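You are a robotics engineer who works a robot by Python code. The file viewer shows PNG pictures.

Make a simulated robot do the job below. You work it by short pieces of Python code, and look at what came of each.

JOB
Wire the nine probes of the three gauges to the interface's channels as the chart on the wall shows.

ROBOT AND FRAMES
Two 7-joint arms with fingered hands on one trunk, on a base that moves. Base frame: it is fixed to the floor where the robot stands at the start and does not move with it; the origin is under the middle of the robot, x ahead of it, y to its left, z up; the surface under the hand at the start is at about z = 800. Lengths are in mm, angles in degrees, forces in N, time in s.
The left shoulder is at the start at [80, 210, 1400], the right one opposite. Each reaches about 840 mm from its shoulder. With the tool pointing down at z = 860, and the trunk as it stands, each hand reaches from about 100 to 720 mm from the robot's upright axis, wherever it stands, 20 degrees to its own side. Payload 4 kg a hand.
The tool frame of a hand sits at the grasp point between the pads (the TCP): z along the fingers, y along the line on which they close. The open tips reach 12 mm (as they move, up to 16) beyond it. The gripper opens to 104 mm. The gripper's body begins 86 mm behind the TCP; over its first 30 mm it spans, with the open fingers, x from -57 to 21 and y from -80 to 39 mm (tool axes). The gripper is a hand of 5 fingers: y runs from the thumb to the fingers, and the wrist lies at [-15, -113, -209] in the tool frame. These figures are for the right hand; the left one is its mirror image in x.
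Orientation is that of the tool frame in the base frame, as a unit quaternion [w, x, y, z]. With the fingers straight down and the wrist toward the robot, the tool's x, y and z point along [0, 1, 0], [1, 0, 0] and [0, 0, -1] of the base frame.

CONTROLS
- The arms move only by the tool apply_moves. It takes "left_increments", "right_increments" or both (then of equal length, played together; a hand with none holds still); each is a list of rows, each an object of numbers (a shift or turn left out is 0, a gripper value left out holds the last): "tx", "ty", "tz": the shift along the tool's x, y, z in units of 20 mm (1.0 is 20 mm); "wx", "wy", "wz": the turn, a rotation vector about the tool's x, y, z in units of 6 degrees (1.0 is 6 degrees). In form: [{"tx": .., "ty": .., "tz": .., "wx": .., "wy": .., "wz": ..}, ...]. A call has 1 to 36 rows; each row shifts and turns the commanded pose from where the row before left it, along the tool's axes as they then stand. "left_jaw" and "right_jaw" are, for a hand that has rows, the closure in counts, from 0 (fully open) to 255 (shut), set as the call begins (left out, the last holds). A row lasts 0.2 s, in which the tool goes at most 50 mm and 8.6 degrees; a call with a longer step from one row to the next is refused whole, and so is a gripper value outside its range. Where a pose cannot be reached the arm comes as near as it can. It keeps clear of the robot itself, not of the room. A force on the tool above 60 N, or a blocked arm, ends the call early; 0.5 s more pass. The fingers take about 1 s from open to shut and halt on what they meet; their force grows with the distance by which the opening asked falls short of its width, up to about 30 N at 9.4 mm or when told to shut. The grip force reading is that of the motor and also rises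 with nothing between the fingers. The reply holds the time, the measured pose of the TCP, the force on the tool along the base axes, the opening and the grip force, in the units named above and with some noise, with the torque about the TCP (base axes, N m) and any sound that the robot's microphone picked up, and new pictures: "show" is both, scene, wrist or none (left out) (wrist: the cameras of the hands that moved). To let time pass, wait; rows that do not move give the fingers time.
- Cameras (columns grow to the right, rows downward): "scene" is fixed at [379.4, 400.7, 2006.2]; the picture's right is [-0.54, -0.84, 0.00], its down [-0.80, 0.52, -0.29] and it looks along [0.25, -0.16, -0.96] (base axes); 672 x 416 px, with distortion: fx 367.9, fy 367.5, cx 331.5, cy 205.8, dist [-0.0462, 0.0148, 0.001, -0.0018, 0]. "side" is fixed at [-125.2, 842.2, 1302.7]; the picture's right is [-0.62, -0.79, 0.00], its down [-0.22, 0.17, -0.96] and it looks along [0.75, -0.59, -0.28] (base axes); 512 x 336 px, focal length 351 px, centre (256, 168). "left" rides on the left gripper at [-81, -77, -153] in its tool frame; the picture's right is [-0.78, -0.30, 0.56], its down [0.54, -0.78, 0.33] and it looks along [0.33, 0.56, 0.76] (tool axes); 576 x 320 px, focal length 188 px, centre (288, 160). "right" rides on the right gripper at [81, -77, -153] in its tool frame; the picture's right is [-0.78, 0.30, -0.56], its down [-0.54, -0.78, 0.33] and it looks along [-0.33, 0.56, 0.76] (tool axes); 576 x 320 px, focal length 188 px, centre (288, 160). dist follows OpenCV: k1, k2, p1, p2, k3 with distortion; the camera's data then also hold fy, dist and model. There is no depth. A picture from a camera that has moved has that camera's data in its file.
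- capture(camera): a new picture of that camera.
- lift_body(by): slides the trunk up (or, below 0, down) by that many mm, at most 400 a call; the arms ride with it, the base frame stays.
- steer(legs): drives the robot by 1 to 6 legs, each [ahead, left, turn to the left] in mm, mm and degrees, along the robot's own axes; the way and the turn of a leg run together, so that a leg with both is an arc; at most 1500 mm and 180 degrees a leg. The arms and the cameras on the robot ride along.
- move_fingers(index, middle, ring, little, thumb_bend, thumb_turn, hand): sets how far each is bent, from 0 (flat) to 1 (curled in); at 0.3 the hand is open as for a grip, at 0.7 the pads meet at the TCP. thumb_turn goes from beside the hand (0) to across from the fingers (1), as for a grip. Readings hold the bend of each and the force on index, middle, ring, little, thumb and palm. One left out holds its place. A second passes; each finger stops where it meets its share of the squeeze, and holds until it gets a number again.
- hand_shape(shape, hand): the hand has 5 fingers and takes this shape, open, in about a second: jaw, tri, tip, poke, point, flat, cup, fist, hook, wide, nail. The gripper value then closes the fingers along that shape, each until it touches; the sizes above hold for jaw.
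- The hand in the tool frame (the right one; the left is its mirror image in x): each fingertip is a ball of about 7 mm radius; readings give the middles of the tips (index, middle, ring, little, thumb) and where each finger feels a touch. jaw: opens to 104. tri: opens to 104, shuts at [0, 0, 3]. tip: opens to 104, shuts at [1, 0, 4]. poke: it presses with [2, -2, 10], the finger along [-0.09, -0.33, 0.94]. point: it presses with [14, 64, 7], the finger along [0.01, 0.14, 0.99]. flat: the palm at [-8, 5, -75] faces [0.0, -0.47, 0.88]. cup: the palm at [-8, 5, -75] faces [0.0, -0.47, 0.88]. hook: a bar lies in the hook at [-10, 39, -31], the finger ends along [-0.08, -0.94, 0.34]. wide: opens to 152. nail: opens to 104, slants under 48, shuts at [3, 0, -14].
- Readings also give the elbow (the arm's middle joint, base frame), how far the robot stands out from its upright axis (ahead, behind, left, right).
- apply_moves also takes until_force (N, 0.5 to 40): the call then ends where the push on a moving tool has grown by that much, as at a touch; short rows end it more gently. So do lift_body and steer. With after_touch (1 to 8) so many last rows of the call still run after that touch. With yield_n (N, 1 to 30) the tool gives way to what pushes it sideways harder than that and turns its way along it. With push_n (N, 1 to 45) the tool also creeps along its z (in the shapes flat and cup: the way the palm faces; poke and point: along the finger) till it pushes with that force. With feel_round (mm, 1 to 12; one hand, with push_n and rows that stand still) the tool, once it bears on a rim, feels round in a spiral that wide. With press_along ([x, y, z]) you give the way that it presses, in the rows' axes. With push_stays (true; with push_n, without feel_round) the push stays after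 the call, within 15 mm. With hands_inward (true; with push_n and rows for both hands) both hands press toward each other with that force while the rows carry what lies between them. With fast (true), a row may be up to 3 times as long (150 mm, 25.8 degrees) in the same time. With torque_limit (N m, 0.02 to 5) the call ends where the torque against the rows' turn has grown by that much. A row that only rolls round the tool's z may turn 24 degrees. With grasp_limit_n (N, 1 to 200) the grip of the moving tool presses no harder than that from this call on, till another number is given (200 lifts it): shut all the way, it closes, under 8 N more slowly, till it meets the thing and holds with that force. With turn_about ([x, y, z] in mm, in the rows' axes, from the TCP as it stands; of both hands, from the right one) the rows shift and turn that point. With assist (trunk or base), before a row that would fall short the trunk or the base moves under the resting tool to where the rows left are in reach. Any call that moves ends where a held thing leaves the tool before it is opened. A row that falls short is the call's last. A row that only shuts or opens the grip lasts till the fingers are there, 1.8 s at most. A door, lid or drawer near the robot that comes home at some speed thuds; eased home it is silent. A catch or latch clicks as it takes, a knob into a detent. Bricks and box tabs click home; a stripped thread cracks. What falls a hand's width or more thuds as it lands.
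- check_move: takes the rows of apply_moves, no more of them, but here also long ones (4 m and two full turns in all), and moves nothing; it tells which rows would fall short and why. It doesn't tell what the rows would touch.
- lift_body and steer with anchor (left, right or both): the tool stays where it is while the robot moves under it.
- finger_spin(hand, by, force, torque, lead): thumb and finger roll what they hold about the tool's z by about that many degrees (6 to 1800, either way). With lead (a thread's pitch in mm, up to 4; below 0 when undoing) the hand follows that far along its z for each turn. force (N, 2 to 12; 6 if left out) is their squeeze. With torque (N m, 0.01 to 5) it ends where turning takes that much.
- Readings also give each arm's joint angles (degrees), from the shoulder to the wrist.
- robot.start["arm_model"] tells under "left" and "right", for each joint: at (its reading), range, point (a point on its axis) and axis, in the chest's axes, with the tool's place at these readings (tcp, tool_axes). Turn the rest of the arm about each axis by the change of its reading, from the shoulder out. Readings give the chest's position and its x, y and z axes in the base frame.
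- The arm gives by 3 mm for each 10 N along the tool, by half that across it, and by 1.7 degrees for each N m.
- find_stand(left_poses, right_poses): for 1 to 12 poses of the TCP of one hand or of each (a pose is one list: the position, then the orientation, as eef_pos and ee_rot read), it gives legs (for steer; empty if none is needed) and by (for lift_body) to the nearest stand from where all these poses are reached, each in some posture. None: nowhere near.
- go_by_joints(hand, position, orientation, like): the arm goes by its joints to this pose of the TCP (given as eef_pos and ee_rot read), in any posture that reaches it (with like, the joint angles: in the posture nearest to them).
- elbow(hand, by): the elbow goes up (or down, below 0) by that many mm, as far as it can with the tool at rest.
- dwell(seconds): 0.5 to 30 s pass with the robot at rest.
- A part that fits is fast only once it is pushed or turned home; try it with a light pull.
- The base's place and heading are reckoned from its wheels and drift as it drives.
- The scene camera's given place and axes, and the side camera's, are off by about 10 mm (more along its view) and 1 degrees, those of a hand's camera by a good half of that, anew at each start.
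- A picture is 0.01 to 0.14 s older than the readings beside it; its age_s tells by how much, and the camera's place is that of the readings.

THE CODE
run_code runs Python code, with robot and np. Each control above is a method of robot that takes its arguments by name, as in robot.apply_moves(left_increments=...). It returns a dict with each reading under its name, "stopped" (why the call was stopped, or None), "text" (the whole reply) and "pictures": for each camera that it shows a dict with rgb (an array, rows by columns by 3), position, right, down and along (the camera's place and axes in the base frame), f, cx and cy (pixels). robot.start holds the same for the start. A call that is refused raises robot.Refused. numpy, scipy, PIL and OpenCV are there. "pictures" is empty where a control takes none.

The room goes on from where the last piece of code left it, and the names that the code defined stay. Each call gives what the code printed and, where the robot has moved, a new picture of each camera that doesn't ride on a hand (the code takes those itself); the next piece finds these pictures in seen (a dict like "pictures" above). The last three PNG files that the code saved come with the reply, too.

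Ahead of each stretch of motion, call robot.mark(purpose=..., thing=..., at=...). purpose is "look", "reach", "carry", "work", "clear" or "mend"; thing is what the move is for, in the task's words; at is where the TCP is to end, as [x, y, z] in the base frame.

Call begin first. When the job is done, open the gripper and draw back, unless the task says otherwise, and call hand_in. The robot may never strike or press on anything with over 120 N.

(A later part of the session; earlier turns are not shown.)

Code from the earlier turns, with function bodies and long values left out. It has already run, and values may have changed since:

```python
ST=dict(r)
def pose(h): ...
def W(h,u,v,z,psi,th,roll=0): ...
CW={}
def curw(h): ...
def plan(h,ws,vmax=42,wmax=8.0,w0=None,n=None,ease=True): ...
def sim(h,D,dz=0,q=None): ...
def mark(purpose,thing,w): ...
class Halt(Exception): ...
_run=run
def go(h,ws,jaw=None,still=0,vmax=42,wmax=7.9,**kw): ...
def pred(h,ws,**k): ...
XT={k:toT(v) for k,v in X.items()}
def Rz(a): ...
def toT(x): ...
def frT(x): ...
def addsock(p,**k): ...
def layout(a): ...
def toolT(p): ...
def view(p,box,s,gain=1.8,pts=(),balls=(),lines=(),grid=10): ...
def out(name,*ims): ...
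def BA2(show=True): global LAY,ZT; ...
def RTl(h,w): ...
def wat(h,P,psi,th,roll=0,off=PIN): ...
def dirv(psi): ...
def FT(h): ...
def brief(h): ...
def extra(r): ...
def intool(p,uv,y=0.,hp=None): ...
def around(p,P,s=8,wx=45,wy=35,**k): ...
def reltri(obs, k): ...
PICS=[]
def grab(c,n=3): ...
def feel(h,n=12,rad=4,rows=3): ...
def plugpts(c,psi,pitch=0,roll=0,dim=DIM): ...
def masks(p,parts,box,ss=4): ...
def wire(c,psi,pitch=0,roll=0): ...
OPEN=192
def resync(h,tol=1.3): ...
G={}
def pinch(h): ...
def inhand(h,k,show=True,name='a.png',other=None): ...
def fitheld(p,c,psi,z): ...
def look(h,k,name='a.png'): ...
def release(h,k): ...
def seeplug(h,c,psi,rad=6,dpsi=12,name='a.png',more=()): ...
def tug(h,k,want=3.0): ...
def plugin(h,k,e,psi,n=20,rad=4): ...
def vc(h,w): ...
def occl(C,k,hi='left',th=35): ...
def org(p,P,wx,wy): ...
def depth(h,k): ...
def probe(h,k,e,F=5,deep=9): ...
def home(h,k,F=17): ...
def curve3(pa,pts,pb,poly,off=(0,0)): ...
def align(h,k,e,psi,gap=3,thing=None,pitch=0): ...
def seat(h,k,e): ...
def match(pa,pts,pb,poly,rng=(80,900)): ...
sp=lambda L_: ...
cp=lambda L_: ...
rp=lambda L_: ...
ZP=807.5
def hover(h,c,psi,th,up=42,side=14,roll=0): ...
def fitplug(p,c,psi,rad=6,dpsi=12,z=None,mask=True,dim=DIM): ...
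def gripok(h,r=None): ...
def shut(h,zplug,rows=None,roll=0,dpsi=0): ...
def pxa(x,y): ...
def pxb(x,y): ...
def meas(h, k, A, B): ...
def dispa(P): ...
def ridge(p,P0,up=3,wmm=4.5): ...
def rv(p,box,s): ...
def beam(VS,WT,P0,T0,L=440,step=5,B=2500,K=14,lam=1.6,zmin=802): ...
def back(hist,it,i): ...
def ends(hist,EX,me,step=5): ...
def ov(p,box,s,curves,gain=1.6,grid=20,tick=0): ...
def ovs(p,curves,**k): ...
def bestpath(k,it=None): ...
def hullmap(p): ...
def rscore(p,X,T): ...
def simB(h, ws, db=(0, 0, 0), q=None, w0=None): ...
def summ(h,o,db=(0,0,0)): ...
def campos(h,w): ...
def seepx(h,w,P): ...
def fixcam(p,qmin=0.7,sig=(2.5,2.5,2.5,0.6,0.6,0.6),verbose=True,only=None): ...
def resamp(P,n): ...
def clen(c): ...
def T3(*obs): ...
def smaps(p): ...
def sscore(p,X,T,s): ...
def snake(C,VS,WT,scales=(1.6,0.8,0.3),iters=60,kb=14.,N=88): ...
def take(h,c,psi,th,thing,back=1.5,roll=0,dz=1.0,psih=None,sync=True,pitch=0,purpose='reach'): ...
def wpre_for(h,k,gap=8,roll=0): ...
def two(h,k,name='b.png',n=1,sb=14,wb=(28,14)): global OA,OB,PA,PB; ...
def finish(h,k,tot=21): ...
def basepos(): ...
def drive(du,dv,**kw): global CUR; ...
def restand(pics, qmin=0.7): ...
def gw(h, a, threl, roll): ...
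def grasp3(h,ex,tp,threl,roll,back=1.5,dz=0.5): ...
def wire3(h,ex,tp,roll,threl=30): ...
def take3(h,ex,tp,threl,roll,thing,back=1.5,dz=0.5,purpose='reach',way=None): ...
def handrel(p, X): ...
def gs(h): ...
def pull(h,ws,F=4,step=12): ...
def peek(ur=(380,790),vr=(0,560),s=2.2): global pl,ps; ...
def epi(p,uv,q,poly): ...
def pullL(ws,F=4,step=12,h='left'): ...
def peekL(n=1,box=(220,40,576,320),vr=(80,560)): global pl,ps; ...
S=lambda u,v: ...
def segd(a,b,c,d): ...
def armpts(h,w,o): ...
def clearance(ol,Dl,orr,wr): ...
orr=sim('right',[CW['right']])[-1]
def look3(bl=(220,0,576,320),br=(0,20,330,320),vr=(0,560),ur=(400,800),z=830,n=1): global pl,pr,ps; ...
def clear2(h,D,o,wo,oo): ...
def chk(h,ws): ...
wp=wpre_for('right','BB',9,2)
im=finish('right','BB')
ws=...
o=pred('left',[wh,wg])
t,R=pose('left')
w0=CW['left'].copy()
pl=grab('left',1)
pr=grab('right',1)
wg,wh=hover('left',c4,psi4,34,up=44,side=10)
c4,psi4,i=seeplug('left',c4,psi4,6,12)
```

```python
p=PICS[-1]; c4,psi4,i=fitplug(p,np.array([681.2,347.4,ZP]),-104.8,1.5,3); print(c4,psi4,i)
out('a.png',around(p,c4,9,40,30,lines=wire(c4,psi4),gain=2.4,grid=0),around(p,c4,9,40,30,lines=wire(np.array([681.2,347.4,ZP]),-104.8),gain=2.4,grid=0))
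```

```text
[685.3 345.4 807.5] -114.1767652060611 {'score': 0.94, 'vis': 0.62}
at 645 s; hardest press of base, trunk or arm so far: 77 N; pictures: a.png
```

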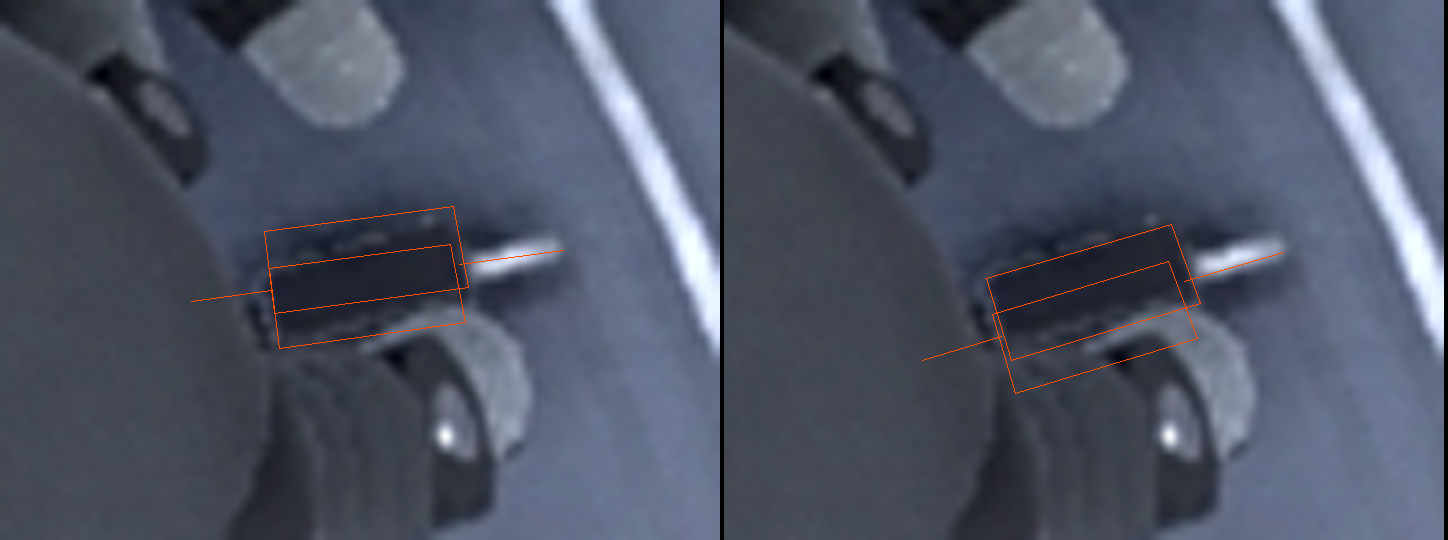

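```python
c4=np.array([682.3,347.2,ZP]); psi4=-104.5
take('left',c4,psi4,34,"plug for BORE A",dz=1.0,purpose='mend')
def centred(h):
    tc=ST[h+'_touch']; m=(np.array(tc[0])+tc[4])/2; print('pinch middle',m); return abs(m[1])<3.2
if not centred('left'): raise Halt('off centre')
wp=wpre_for('left','BA',9,-14); w0=CW['left']
ws=[w0+[-2,6,30,4,0,0],W('left',672,366,868,-60,34,-6),W('left',680,358,860,-15,34,-12),wp]
o=pred('left',ws); orr=sim('right',[CW['right']])[-1]; print(clear2('left',plan('left',ws),o,CW['right'],orr))
print('cam u max',max(campos('left',w)[0][0] for w in plan('left',ws)),[np.round(campos('left',w)[0]) for w in ws])
```

```text
left w [ 685.7  349.9  813.3 -104.5   34.1    0.2] dcmd [ 2.5 -0.8  1.7 -0.   0.1  0.2] F [-0.6  0.4  3. ] wid 25.0 gf 0.1 q [-32  45  57  25  16 -37 -36] elb [ 334  530 1109] cz 1329.7
trim [-2.5  0.8 -1.7  0.  -0.  -0. ]
grip 5.4 [25.5, 0.0, 0.0, 0.0, 30.0, 0.1] [[-2.7, 3.6, 3.9], None, None, None, [-1.5, -10.0, 4.4]] [-0.8  1.6  4.4]
{'th': 34.04344790110163, 'dz': 2.4433335701414762, 'roll': 0, 'dpsi': 0.0} [679.  349.4 809.9]
pinch middle [-2.1 -3.2  4.2]
Traceback (most recent call last):
  File "code218", line 5, in <module>
    if not centred('left'): raise Halt('off centre')
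                            ^^^^^^^^^^^^^^^^^^^^^^^^
Halt: off centre
at 649 s; hardest press of base, trunk or arm so far: 77 N; pictures: scene, side
```

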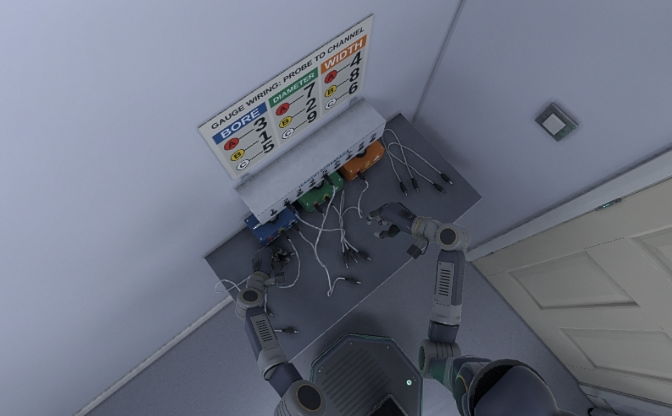

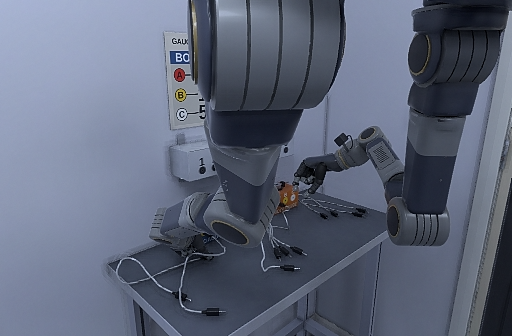

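```python
w0=CW['left'].copy(); wm=curw('left'); print(wm-w0)
r=_run('left',np.array([w0+[0,0,1.5,0,0,0],w0+[-1.5,0.5,3.2,0,0,0],w0+[-1.5,0.5,3.2,0,0,0]]),jaw=208); print(ST['left_fingertips'],FT('left'))
p=grab('left',1); out('a.png',around(p,c4,9,45,35,gain=2.4,grid=0))
shut('left',ZP); G['left']['back']=1.5; centred('left'); brief('left'); print(ST['left_fingertips'])
```

```text
[0. 0. 0. 0. 0. 0.]
left w [ 679.9  352.9  812.3 -104.4   33.9    0.3] dcmd [-1.7  0.2 -3.1 -0.1 -0.1 -0.1] F [-0.7  0.8  2.5] wid 21.7 gf 0.1 q [-34  44  57  28  17 -38 -35] elb [ 327  527 1104] cz 1329.6
[[0.2, 16.5, 4.2], [8.7, -3.0, -51.0], [24.5, -7.3, -58.6], [36.2, -8.1, -65.1], [-0.8, -20.2, 2.9]] [-0.7  0.8  2.5]
grip 10.4 [12.3, 0.0, 0.0, 0.0, 12.5, 0.0] [[-1.5, 5.7, 2.8], None, None, None, [-0.2, -7.3, 3.7]] [ 0.3 -0.1  0.2]
{'th': 33.94633621095123, 'dz': 2.8259466310299786, 'roll': 0, 'dpsi': 0} [678.6 350.7 810.3]
pinch middle [-0.8 -0.8  3.2]
left w [ 680.2  352.8  812.4 -104.4   33.9    0.3] dcmd [-1.5  0.1 -3.  -0.1 -0.1 -0.1] F [ 0.3 -0.1  0.2] wid 10.4 gf 13.6 q [-34  44  57  28  17 -38 -35] elb [ 327  527 1104] cz 1329.0
[[-1.9, 9.1, 4.0], [8.4, -2.6, -53.5], [25.5, -6.1, -61.9], [36.2, -8.6, -66.8], [0.0, -11.8, 1.9]]
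at 651 s; hardest press of base, trunk or arm so far: 77 N; pictures: scene, side, a.png
```

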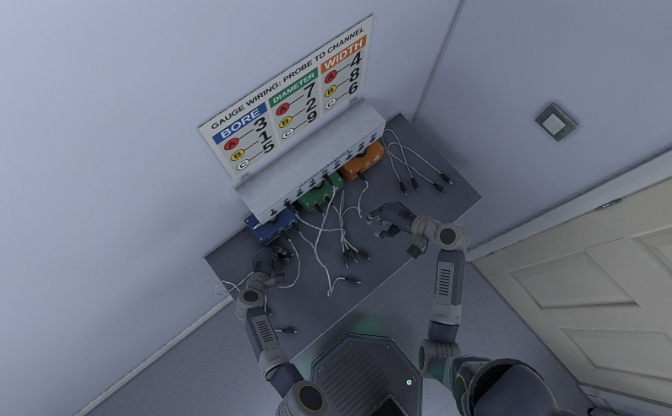

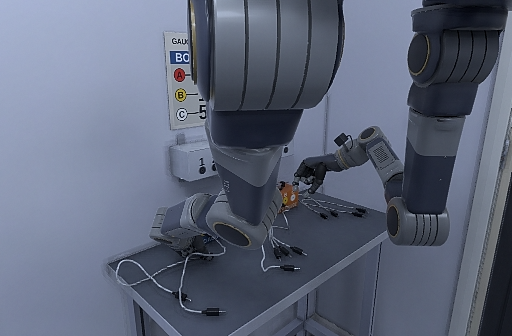

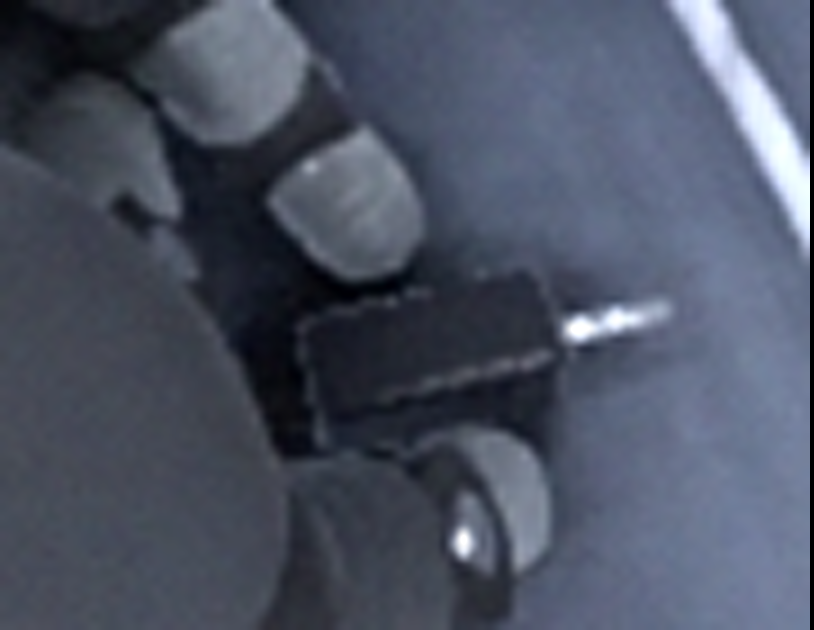

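```python
G['left']['dz']=2.0; resync('left',1.0)
wp=wpre_for('left','BA',9,-14); w0=CW['left']
ws=[w0+[-2,8,30,4,0,0],W('left',672,370,870,-60,34,-6),W('left',682,360,860,-14,34,-12),wp]
o=pred('left',ws); orr=sim('right',[CW['right']])[-1]; print(clear2('left',plan('left',ws),o,CW['right'],orr))
cu=max(campos('left',w)[0][0] for w in plan('left',ws)); print('cam u max',cu,[np.round(campos('left',w)[0]) for w in ws])
assert cu<705
mark('carry',"plug to BORE A",wp)
r=go('left',ws,vmax=34); gs('left')
two('left','BA')
```

```text
pred left n 15 q [-43.5  60.1  55.3   4.  -95.9 -60.8 164.4] err 18.3 minmargin 2 elb [ 343.8  462.2 1169.6] elb vmin 437 elb zmin 1084 wrist [ 563.3  302.3 1040.5]
(204, 13, (0, 1), (1, 2))
cam u max 689.1315980169288 [array([ 605.,  393., 1014.]), array([ 612.,  357., 1049.]), array([ 655.,  326., 1044.]), array([ 689.,  318., 1032.])]
left hand would fall short: row 14, 15 (row 14: joint 4 at its end (1 is at the shoulder); short by 6.0 mm and 2.0 degrees; the last pose is in reach with the trunk moved by -50.0 mm; with assist the robot looks for a place from which the rows are in reach)
left fingertips at the last pose, as now bent (base frame): [[661.0, 428.0, 842.0], [621.0, 422.0, 886.0], [603.0, 415.0, 884.0], [591.0, 413.0, 883.0], [661.0, 406.0, 848.0]]
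Traceback (most recent call last):
  File "code220", line 8, in <module>
    r=go('left',ws,vmax=34); gs('left')
  File "code14", line 5, in go
    r=_run(h,plan(h,ws,vmax,wmax),jaw,still,**kw)
  File "code13", line 22, in run
    print(c['text']); raise Exception('not in reach')
                      ^^^^^^^^^^^^^^^^^^^^^^^^^^^^^^^
Exception: not in reach
at 651 s; hardest press of base, trunk or arm so far: 77 N; pictures: scene, side
```

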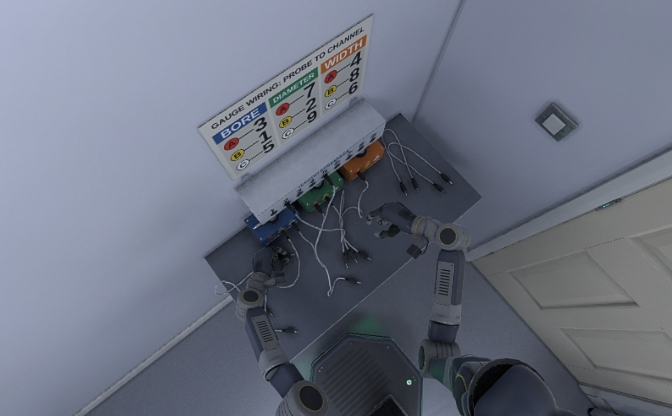

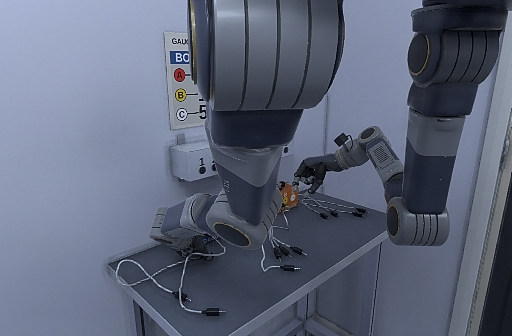

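```python
r=go('left',ws[:2],vmax=34); gs('left')
drive(0,-190,anchor='both'); gs('left')
pl=grab('left',1); pr=grab('right',1); restand([pl,pr]); brief('left'); brief('right'); print(basepos())
wp=wpre_for('left','BA',9,-14)
ws=[W('left',682,360,860,-14,34,-12),wp]
o=pred('left',ws); orr=sim('right',[CW['right']])[-1]; print(clear2('left',plan('left',ws),o,CW['right'],orr))
out('a.png',view(pl,(200,60,460,300),3.5,gain=1.7,grid=0))
```

```text
left w [671.7 369.9 870.8 -60.4  34.3  -6.4] dcmd [-0.3 -0.1  0.8 -0.4  0.3 -0.4] F [ 0.7 -0.3 -0.4] wid 10.5 gf 13.0 q [-68  46  84  60 -40 -30  42] elb [ 232  445 1119] cz 1328.7
grip True [-1.0, 7.3, 2.4] [-0.6, -6.0, 2.1] 11.4 F [ 0.7 -0.3 -0.4]
left w [671.5 375.5 870.5 -60.4  34.3  -6.4] dcmd [0. 0. 0. 0. 0. 0.] F [ 0.5  0.3 -0.9] wid 10.6 gf 13.7 q [-54  30  79  75  -2 -46  11] elb [ 245  337 1069] cz 1328.8
right w [556.6 111.2 966.6  85.   27.8 -12. ] dcmd [0. 0. 0. 0. 0. 0.] F [-0.2 -0.1 -0.2] wid 25.5 gf 0.0 q [ 22  -8 -13 110  30 -56  -5] elb [ 112   66 1034] cz 1328.8
base (array([ 90.6, 255. ]), np.float64(0.5473061263604206))
grip True [-0.3, 6.8, 4.0] [-0.4, -5.7, 3.0] 11.4 F [ 0.5  0.3 -0.9]
left BA(5.0 0.4) BB(5.1 0.2) BC(5.3 0.2) DB(6.2 0.4) DC(6.6 0.4)
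right I1(3.3 0.4) I2(3.7 0.2) I3(3.6 0.6) I4(3.5 0.7) I5(3.7 0.5) I6(3.8 0.9) I7(3.8 1.1) I8(4.1 1.1) I9(4.0 1.2) BA(3.3 -0.1)
stand [ 5.9 -9.6  1.1] change [0.1 0.5 3. ] nz [array([ 0.3,  0.1, -0.3, -0. ,  0.1, -0. ]), array([-0.3,  0.1,  0.4, -0. , -0.1,  0.1])]
left w [671.3 371.4 870.5 -60.5  34.3  -6.4] dcmd [0. 0. 0. 0. 0. 0.] F [ 0.5  0.3 -0.9] wid 10.6 gf 13.7 q [-54  30  79  75  -2 -46  11] elb [ 244  334 1069] cz 1328.8
right w [556.  107.2 966.6  84.9  27.8 -12. ] dcmd [0. 0. 0. 0. 0. 0.] F [-0.2 -0.1 -0.2] wid 25.5 gf 0.0 q [ 22  -8 -13 110  30 -56  -5] elb [ 112   63 1034] cz 1328.8
(array([ 90.2, 251.9]), np.float64(0.44597556172512487))
 pred left n 9 q [-52.1  49.5  81.6  46.7 -90.8 -46.  127.3] err 0.0 minmargin 43 elb [ 294.2  270.8 1132.2] elb vmin 250 elb zmin 1071 wrist [ 578.2  281.1 1033.8]
(163, 8, (0, 1), (1, 3))
at 658 s; hardest press of base, trunk or arm so far: 77 N; pictures: scene, side, a.png
```

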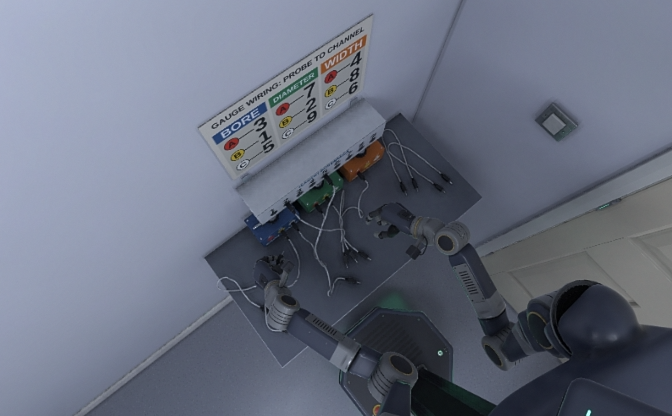

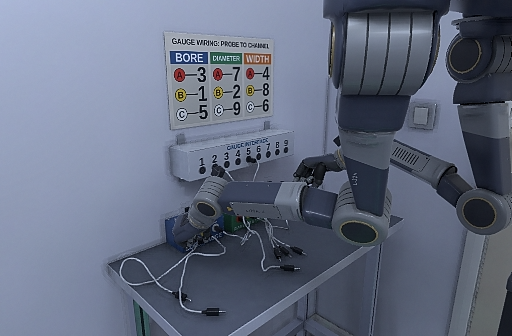

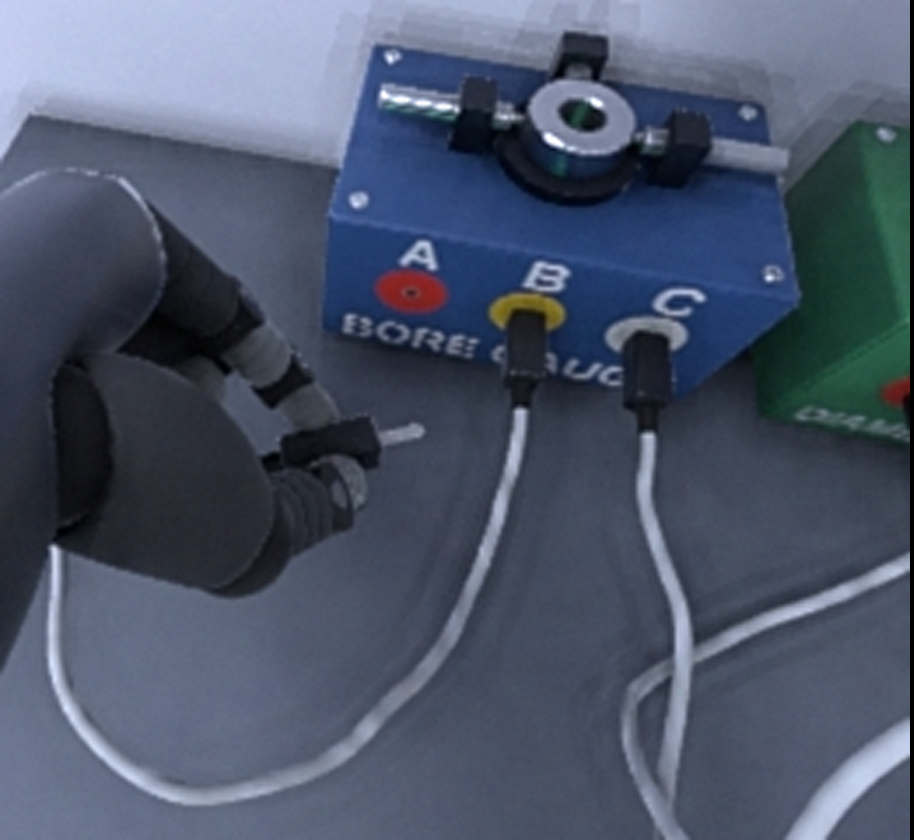

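```python
mark('carry',"plug to BORE A",wp)
r=go('left',ws,vmax=34); gs('left')
two('left','BA')
```

```text
left w [706.7 350.7 846.3   0.   34.  -13.9] dcmd [-0.7 -0.5  0.2  0.   0.1  0.1] F [-0.2  0.  -0.3] wid 10.4 gf 13.2 q [ -54   53   91   48 -100  -42  128] elb [ 301  258 1149] cz 1328.4
grip True [-1.7, 7.7, 3.2] [-1.2, -6.2, 2.7] 11.4 F [-0.2  0.  -0.3]
model hole A [670. 129.] B [1276.  119.] touch [-1.7, 7.7, 3.2] [-1.2, -6.2, 2.7]
at 661 s; hardest press of base, trunk or arm so far: 77 N; pictures: scene, side, b.png
```

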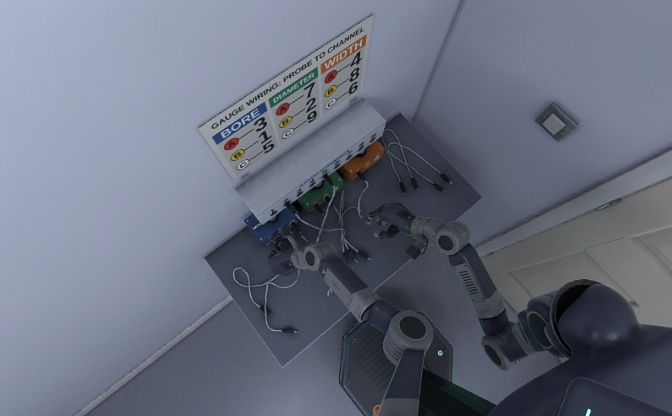

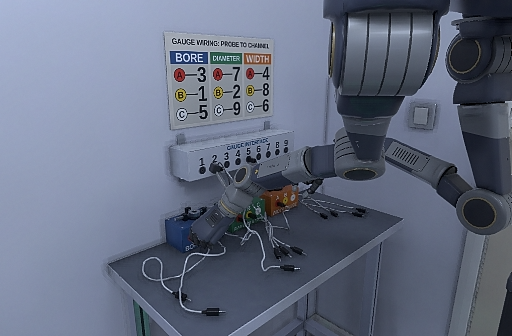

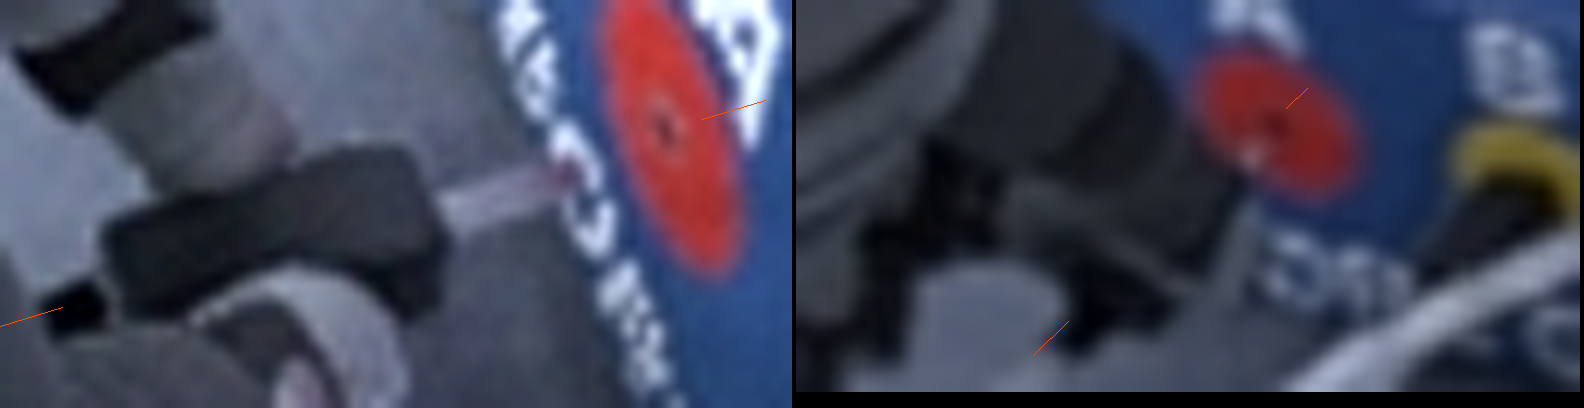

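```python
e,psi,pit=meas('left','BA',[(666,128),(580,175),(45,320)],[(1274,122),(1256,152),(1065,340)])
t,R=pose('left'); f=ST['left_fingertips']; print('pinch',toT(t+R@(np.array(f[0])+np.array(f[4]))/2)-XT['BA'])
```

```text
tip [-9.3 -2.   1.4] res [-0. -0.  0. -0.] psi -1.7 pitch 2.3
pinch [-37.7   0.1   2.1]
at 661 s; hardest press of base, trunk or arm so far: 77 N; pictures: none, as the robot has not moved
```

```python
align('left','BA',e,psi,gap=3,pitch=1.5)
dep,r=probe('left','BA',np.array([-3,0,0]),F=6)
two('left','BA')
```

```text
left w [714.7 352.1 845.6   1.6  32.7 -14. ] dcmd [ 1.  -0.3  0.1 -0.2  0.2 -0. ] F [-0.3  0.  -0.6] wid 10.6 gf 14.2 q [ -50   54   90   44 -102  -45  129] elb [ 310  265 1155] cz 1328.4
left w [723.  352.2 846.1   1.8  32.3 -13.8] dcmd [-2.6 -0.3  0.6  0.1 -0.2  0.2] F [-5.6  0.6  1.1] wid 8.9 gf 30.1 q [ -47   55   87   40 -103  -46  132] elb [ 324  272 1155] cz 1328.1
probe: tip depth 3.6 free 27.8
model hole A [675. 134.] B [1282.  121.] touch [-0.8, 6.7, 2.8] [0.2, -6.6, 1.6]
at 664 s; hardest press of base, trunk or arm so far: 77 N; pictures: scene, side, b.png
```

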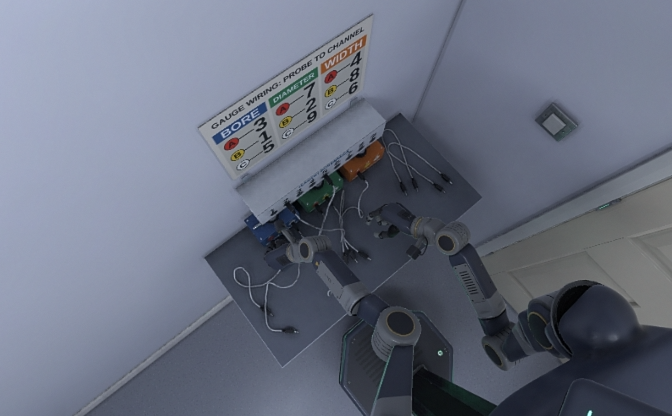

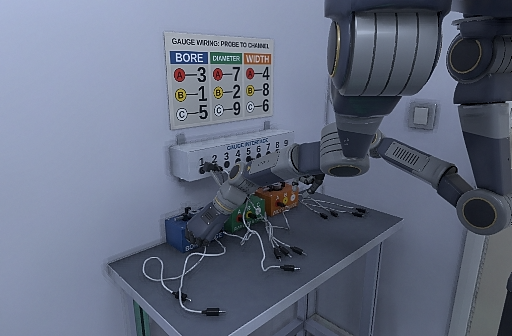

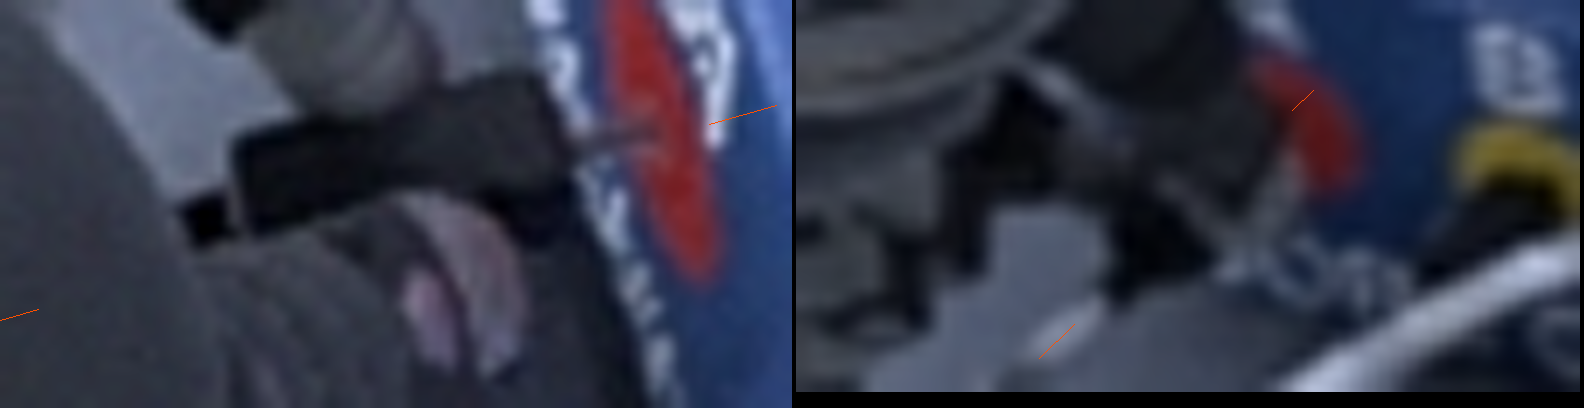

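```python
im=finish('left','BA'); out('a.png',im)
```

```text
> stopped in row 9 (left hand): the force on the tool changed by as much as was asked; the commanded pose now lies on the row's line, as far along as the tool got
left w [730.3 352.4 847.    2.7  32.1 -13.8] dcmd [0. 0. 0. 0. 0. 0.] F [-7.1  0.3  1.8] wid 9.7 gf 29.7 q [ -44   56   87   36 -106  -47  133] elb [ 332  275 1159] cz 1327.9
home: pinch at -18.1 F [-7.1  0.3  1.8]
model hole A [683. 130.] B [1282.  122.] touch [-1.0, 7.6, 2.6] [6.1, -5.2, 0.9]
Traceback (most recent call last):
  File "code225", line 1, in <module>
    im=finish('left','BA'); out('a.png',im)
  File "code130", line 2, in finish
    if not home(h,k,F=float(np.clip(tot+FT(h)[0],8,20))): two(h,k); raise Halt('no snap')
                                                                    ^^^^^^^^^^^^^^^^^^^^^
Halt: no snap
at 667 s; hardest press of base, trunk or arm so far: 77 N; pictures: scene, side, b.png
```

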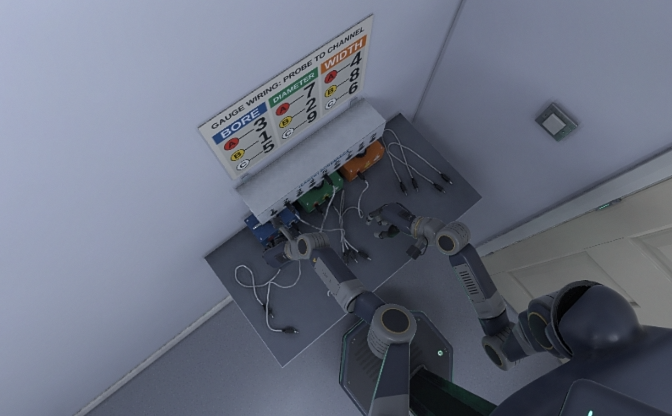

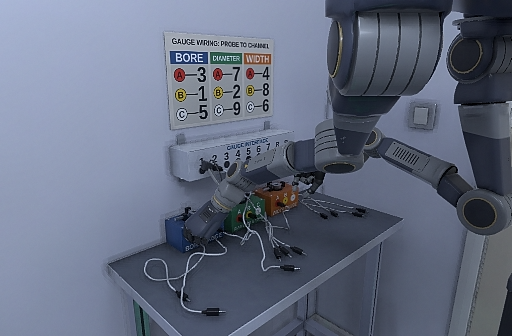

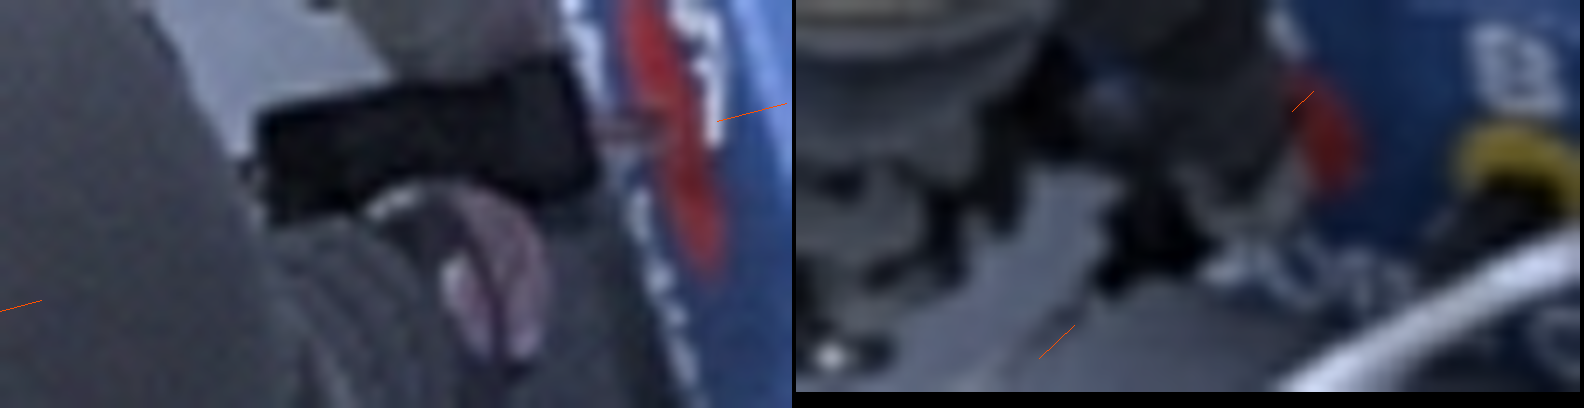

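```python
w0=CW['left'].copy(); mark('mend',"grip the plug in BORE A anew",w0-[6,0,0,0,0,0])
r=_run('left',np.array([w0-[2,0,0,0,0,0],w0-[3,0,0,0,0,0],w0-[6,0,0.5,0,0,0],w0-[7,0,1,0,0,0]]),jaw=200); print(ST['left_fingertips'],ST['left_finger forces'])
two('left','BA')
t,R=pose('left'); f=ST['left_fingertips']; print('tips',[toT(t+R@np.array(f[i]))-XT['BA'] for i in(0,4)])
```

```text
left w [725.9 350.  844.4   2.   32.4 -14. ] dcmd [ 2.6 -2.5 -1.6 -0.7  0.3 -0.2] F [0.1 0.2 0. ] wid 22.4 gf 0.0 q [ -47   55   88   39 -104  -45  132] elb [ 323  273 1159] cz 1328.4
[[0.1, 18.6, 3.4], [8.6, -4.0, -51.6], [24.9, -7.5, -58.9], [37.5, -7.4, -65.5], [1.1, -18.8, 3.2]] [0.1, 0.0, 0.0, 0.0, 0.0, 0.1]
model hole A [679. 137.] B [1283.  121.] touch [-1.0, 7.6, 2.6] [6.1, -5.2, 0.9]
tips [array([-20.4,  17. ,  -5.4]), array([-20.1, -19.4,   3.3])]
at 668 s; hardest press of base, trunk or arm so far: 77 N; pictures: scene, side, b.png
```

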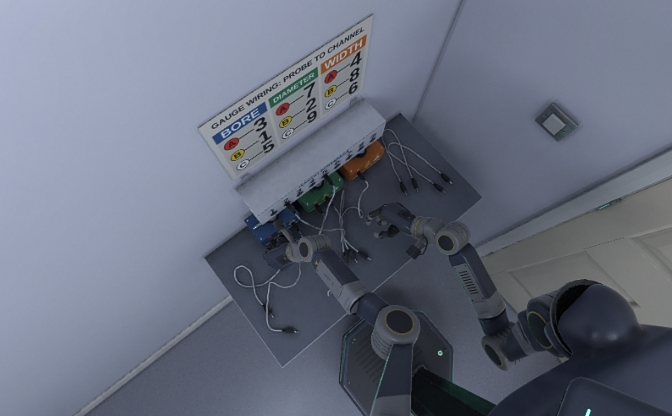

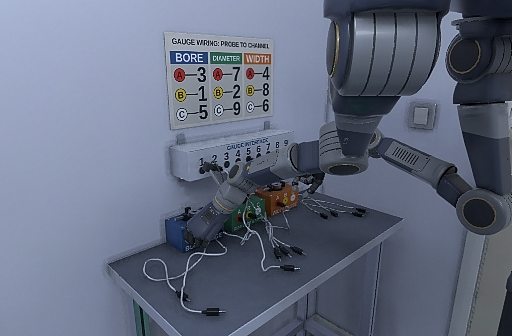

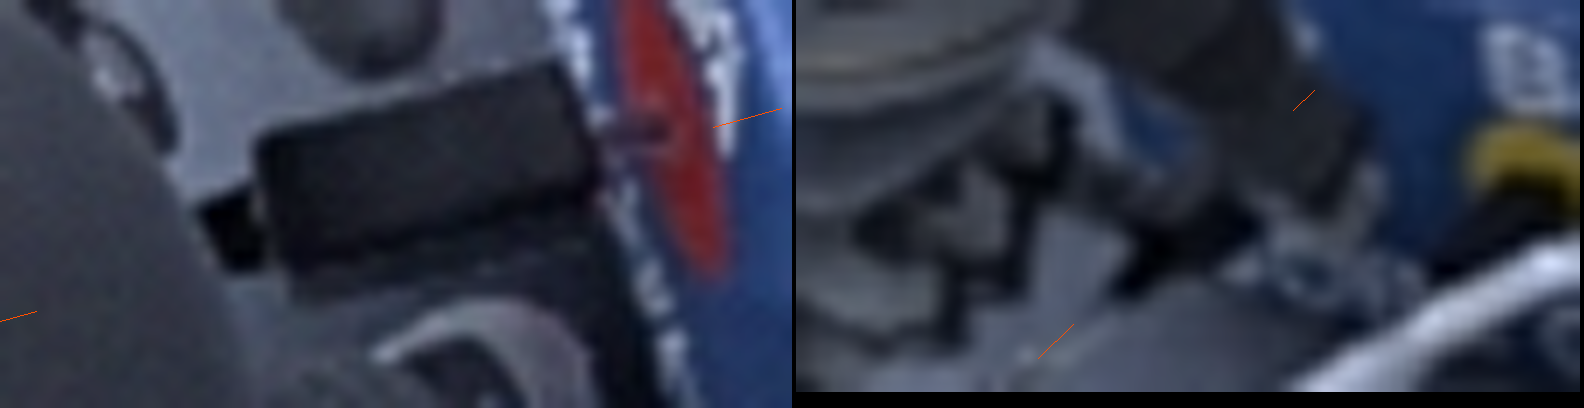

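```python
w0=CW['left'].copy(); d=np.array([-3.5,1.6,1.2,0,0,0])
r=_run('left',np.array([w0+d]))
shut('left',XT['BA'][2]); centred('left'); print(ST['left_fingertips'])
mark('work',"plug into BORE A",CW['left']+[10,0,0,0,0,0])
w0=CW['left'].copy()
r=_run('left',np.array([w0+[x,0,0,0,0,0] for x in np.arange(2,15,2.)]),until_force=10,check=False); gs('left'); print(depth('left','BA'),ST['left_wrist_torque'])
two('left','BA')
```

```text
left w [722.3 353.2 845.1   2.   32.4 -14. ] dcmd [ 2.5 -0.9 -2.1 -0.7  0.3 -0.2] F [ 0.3 -0.6  0.3] wid 22.4 gf 0.1 q [ -48   55   89   41 -104  -45  131] elb [ 322  267 1157] cz 1328.4
grip 6.9 [29.3, 0.0, 0.0, 0.0, 29.1, 0.0] [[-1.5, 7.1, 4.1], None, None, None, [-0.5, -5.7, 2.1]] [ 0.4 -0.1 -0.2]
{'th': 32.357650571483454, 'dz': 0.4773570584235358, 'roll': 0, 'dpsi': 0} [725.1 352.8 842.9]
pinch middle [-1.   0.7  3.1]
[[-1.3, 10.0, 4.4], [7.8, -3.8, -57.2], [25.0, -6.7, -64.6], [35.9, -7.2, -70.1], [0.2, -10.6, 1.9]]
   > stopped in row 5 (left hand): the force on the tool changed by as much as was asked; the commanded pose now lies on the row's line, as far along as the tool got
left w [724.2 354.  845.8   2.2  32.  -14.1] dcmd [0. 0. 0. 0. 0. 0.] F [-4.5 -0.   1.1] wid 6.7 gf 30.0 q [ -46   55   88   39 -104  -46  131] elb [ 324  271 1155] cz 1328.8
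grip True [-1.3, 6.4, 4.2] [1.2, -5.4, 2.0] 28.2 F [-4.5 -0.   1.1]
-21.45361712555416 [0.0, 0.01, 0.01]
model hole A [681. 137.] B [1276.  119.] touch [-1.3, 6.4, 4.2] [1.2, -5.4, 2.0]
at 672 s; hardest press of base, trunk or arm so far: 77 N; pictures: scene, side, b.png
```

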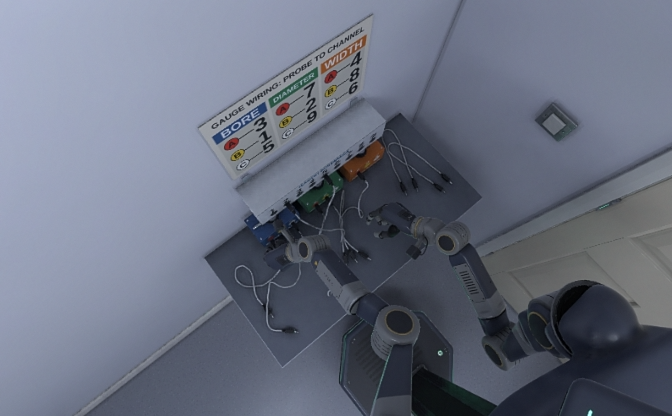

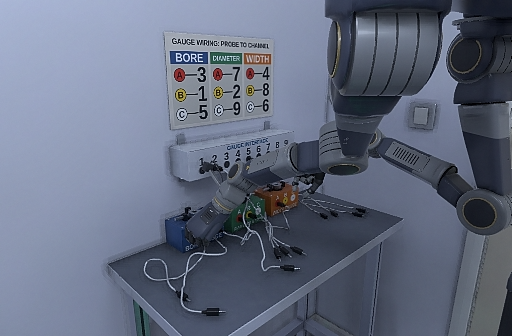

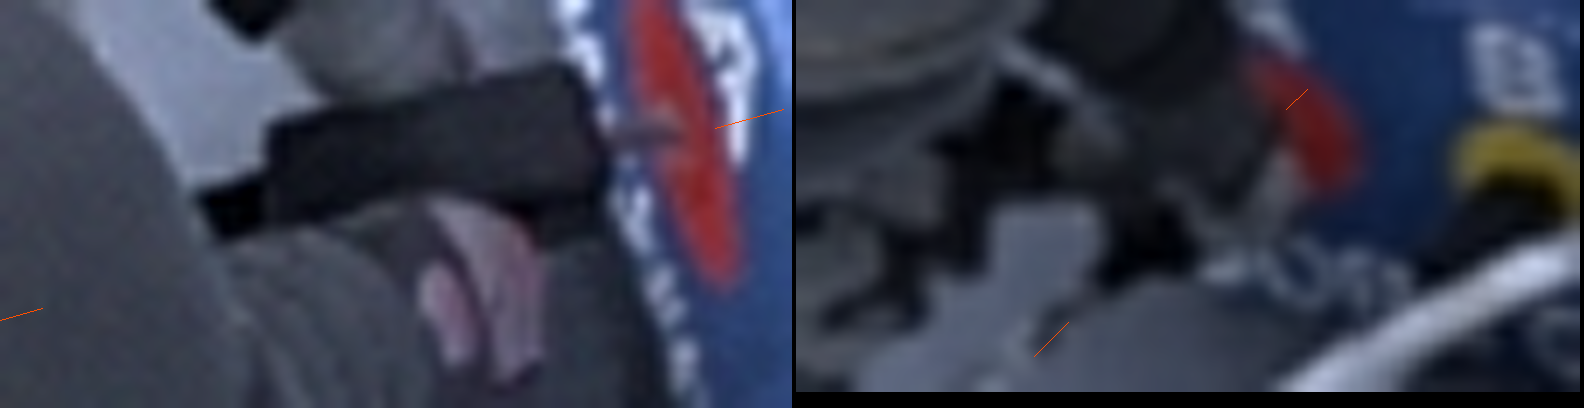

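```python
w0=CW['left'].copy()
D=[w0+[0,-1.2,0.7,1.5,0.7,0],w0+[0,-2.6,1.4,3,1.5,0],w0+[0.5,-3.2,1.6,3.5,2,0]]
r=_run('left',np.array(D),until_force=8,check=False); gs('left'); print(depth('left','BA'),ST['left_wrist_torque'])
two('left','BA')
```

```text
left w [723.2 352.3 847.7   5.7  34.3 -14.1] dcmd [-1.5  1.5  0.3 -0.1  0.3  0. ] F [-4.4  2.4 -1.7] wid 6.9 gf 29.8 q [ -47   55   86   38 -105  -48  139] elb [ 325  271 1156] cz 1328.8
grip True [-0.9, 7.8, 4.0] [1.3, -6.5, 2.4] 28.0 F [-4.4  2.4 -1.7]
-22.021871670983273 [0.01, 0.04, 0.04]
model hole A [685. 157.] B [1278.  120.] touch [-0.9, 7.8, 4.0] [1.3, -6.5, 2.4]
at 673 s; hardest press of base, trunk or arm so far: 77 N; pictures: scene, side, b.png
```

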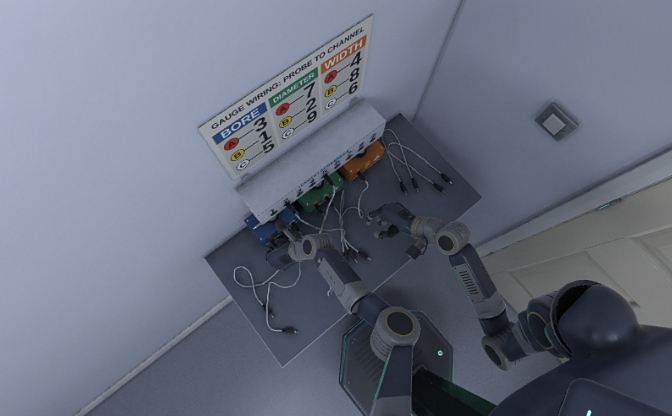

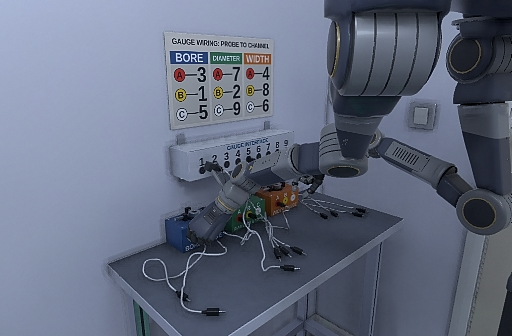

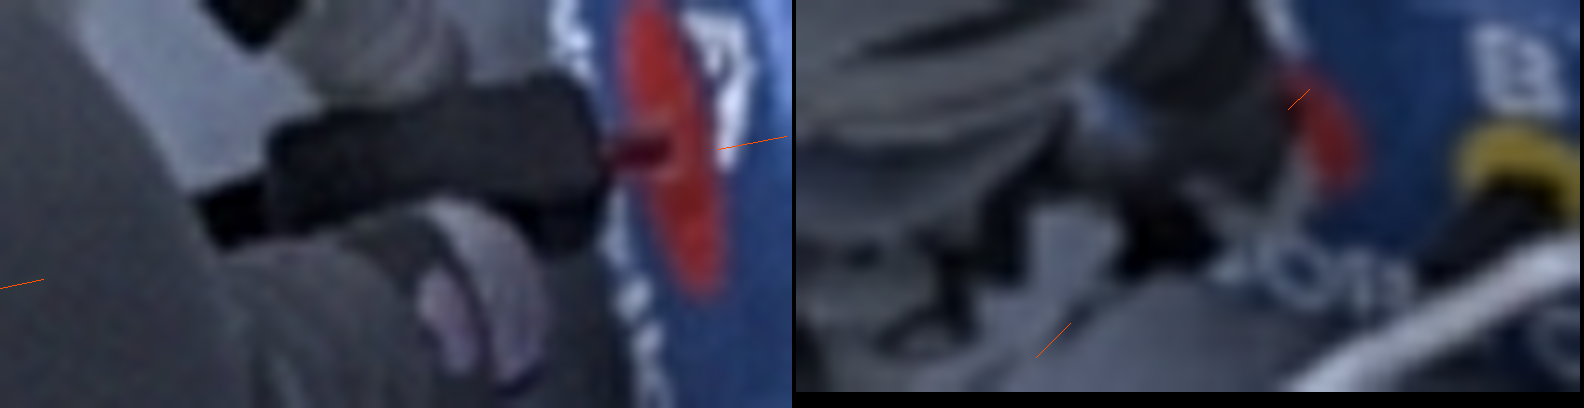

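```python
w0=CW['left'].copy()
D=[w0+[2,0.8,-0.4,0,0,0]]+[w0+[x,1.2,-0.7,0,0,0] for x in np.arange(4,25,2.)]
r=_run('left',np.array(D),until_force=20,check=False); gs('left'); print(depth('left','BA'),ST['left_wrist_torque'])
two('left','BA')
```

```text
> heard: snap
   > stopped in row 12 (left hand): the force on the tool changed by as much as was asked; the commanded pose now lies on the row's line, as far along as the tool got
left w [737.7 351.4 847.    6.2  33.9 -13.9] dcmd [0. 0. 0. 0. 0. 0.] F [-9.6  0.7  4. ] wid 6.9 gf 30.2 q [ -41   55   82   30 -107  -50  143] elb [ 339  287 1158] cz 1329.3
grip True [-0.4, 8.1, 4.3] [7.1, -4.5, 1.0] 28.9 F [-9.6  0.7  4. ]
-10.948174185971197 [-0.01, 0.1, 0.18]
model hole A [683. 157.] B [1282.  116.] touch [-0.4, 8.1, 4.3] [7.1, -4.5, 1.0]
at 676 s; hardest press of base, trunk or arm so far: 77 N; pictures: scene, side, b.png
```

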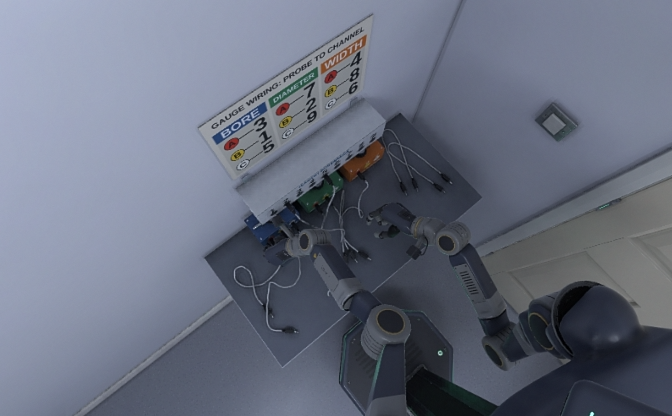

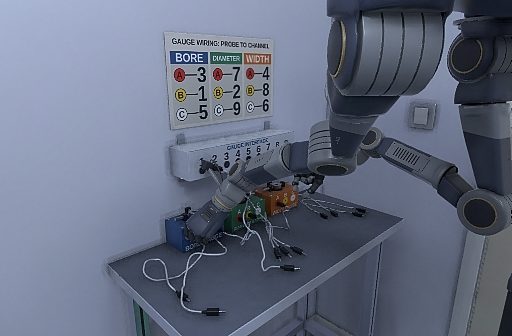

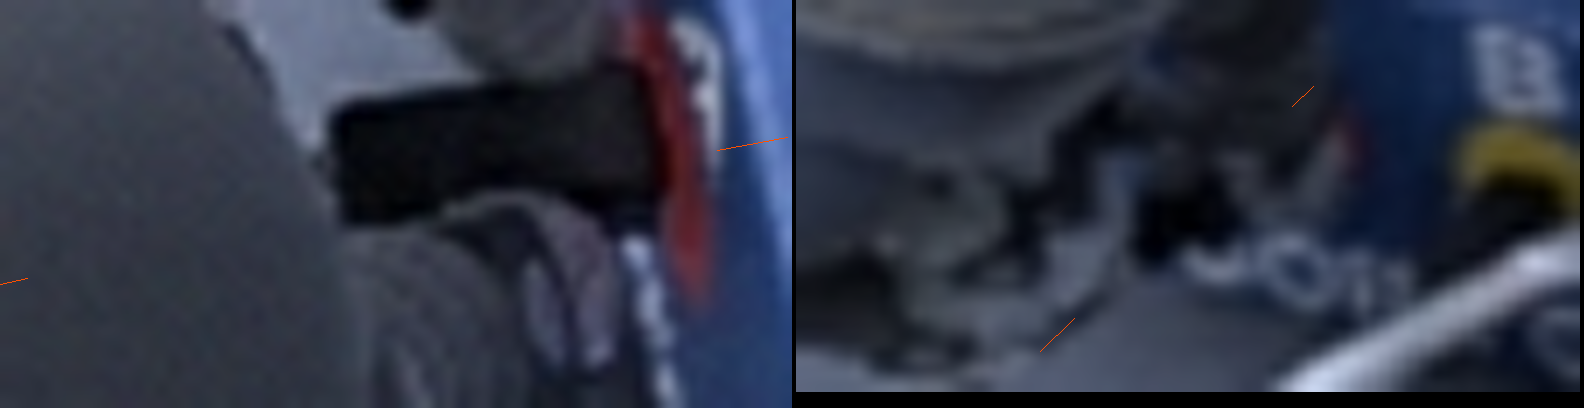

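```python
tug('left','BA'); release('left','BA')
p=grab('left',1); out('a.png',around(p,XT['BA']+[-14,0,0],8,40,28,gain=2.4,grid=0))
look3(bl=(0,0,576,320),br=(0,0,330,320),vr=(100,700),ur=(380,800))
```

```text
left w [735.9 353.1 846.8   5.6  34.4 -13.9] dcmd [ 5.6  1.7 -0.2 -0.7  0.6  0. ] F [ 3.8  1.2 -0.2] wid 6.8 gf 30.1 q [ -44   55   82   34 -106  -49  141] elb [ 334  283 1155] cz 1327.2
tug 7.4 F 3.8 moved -1.8
released 28.6 [-0.3 -0.3  0.1] None
at 679 s; hardest press of base, trunk or arm so far: 77 N; pictures: scene, side, a.png, b.png, c.png
```

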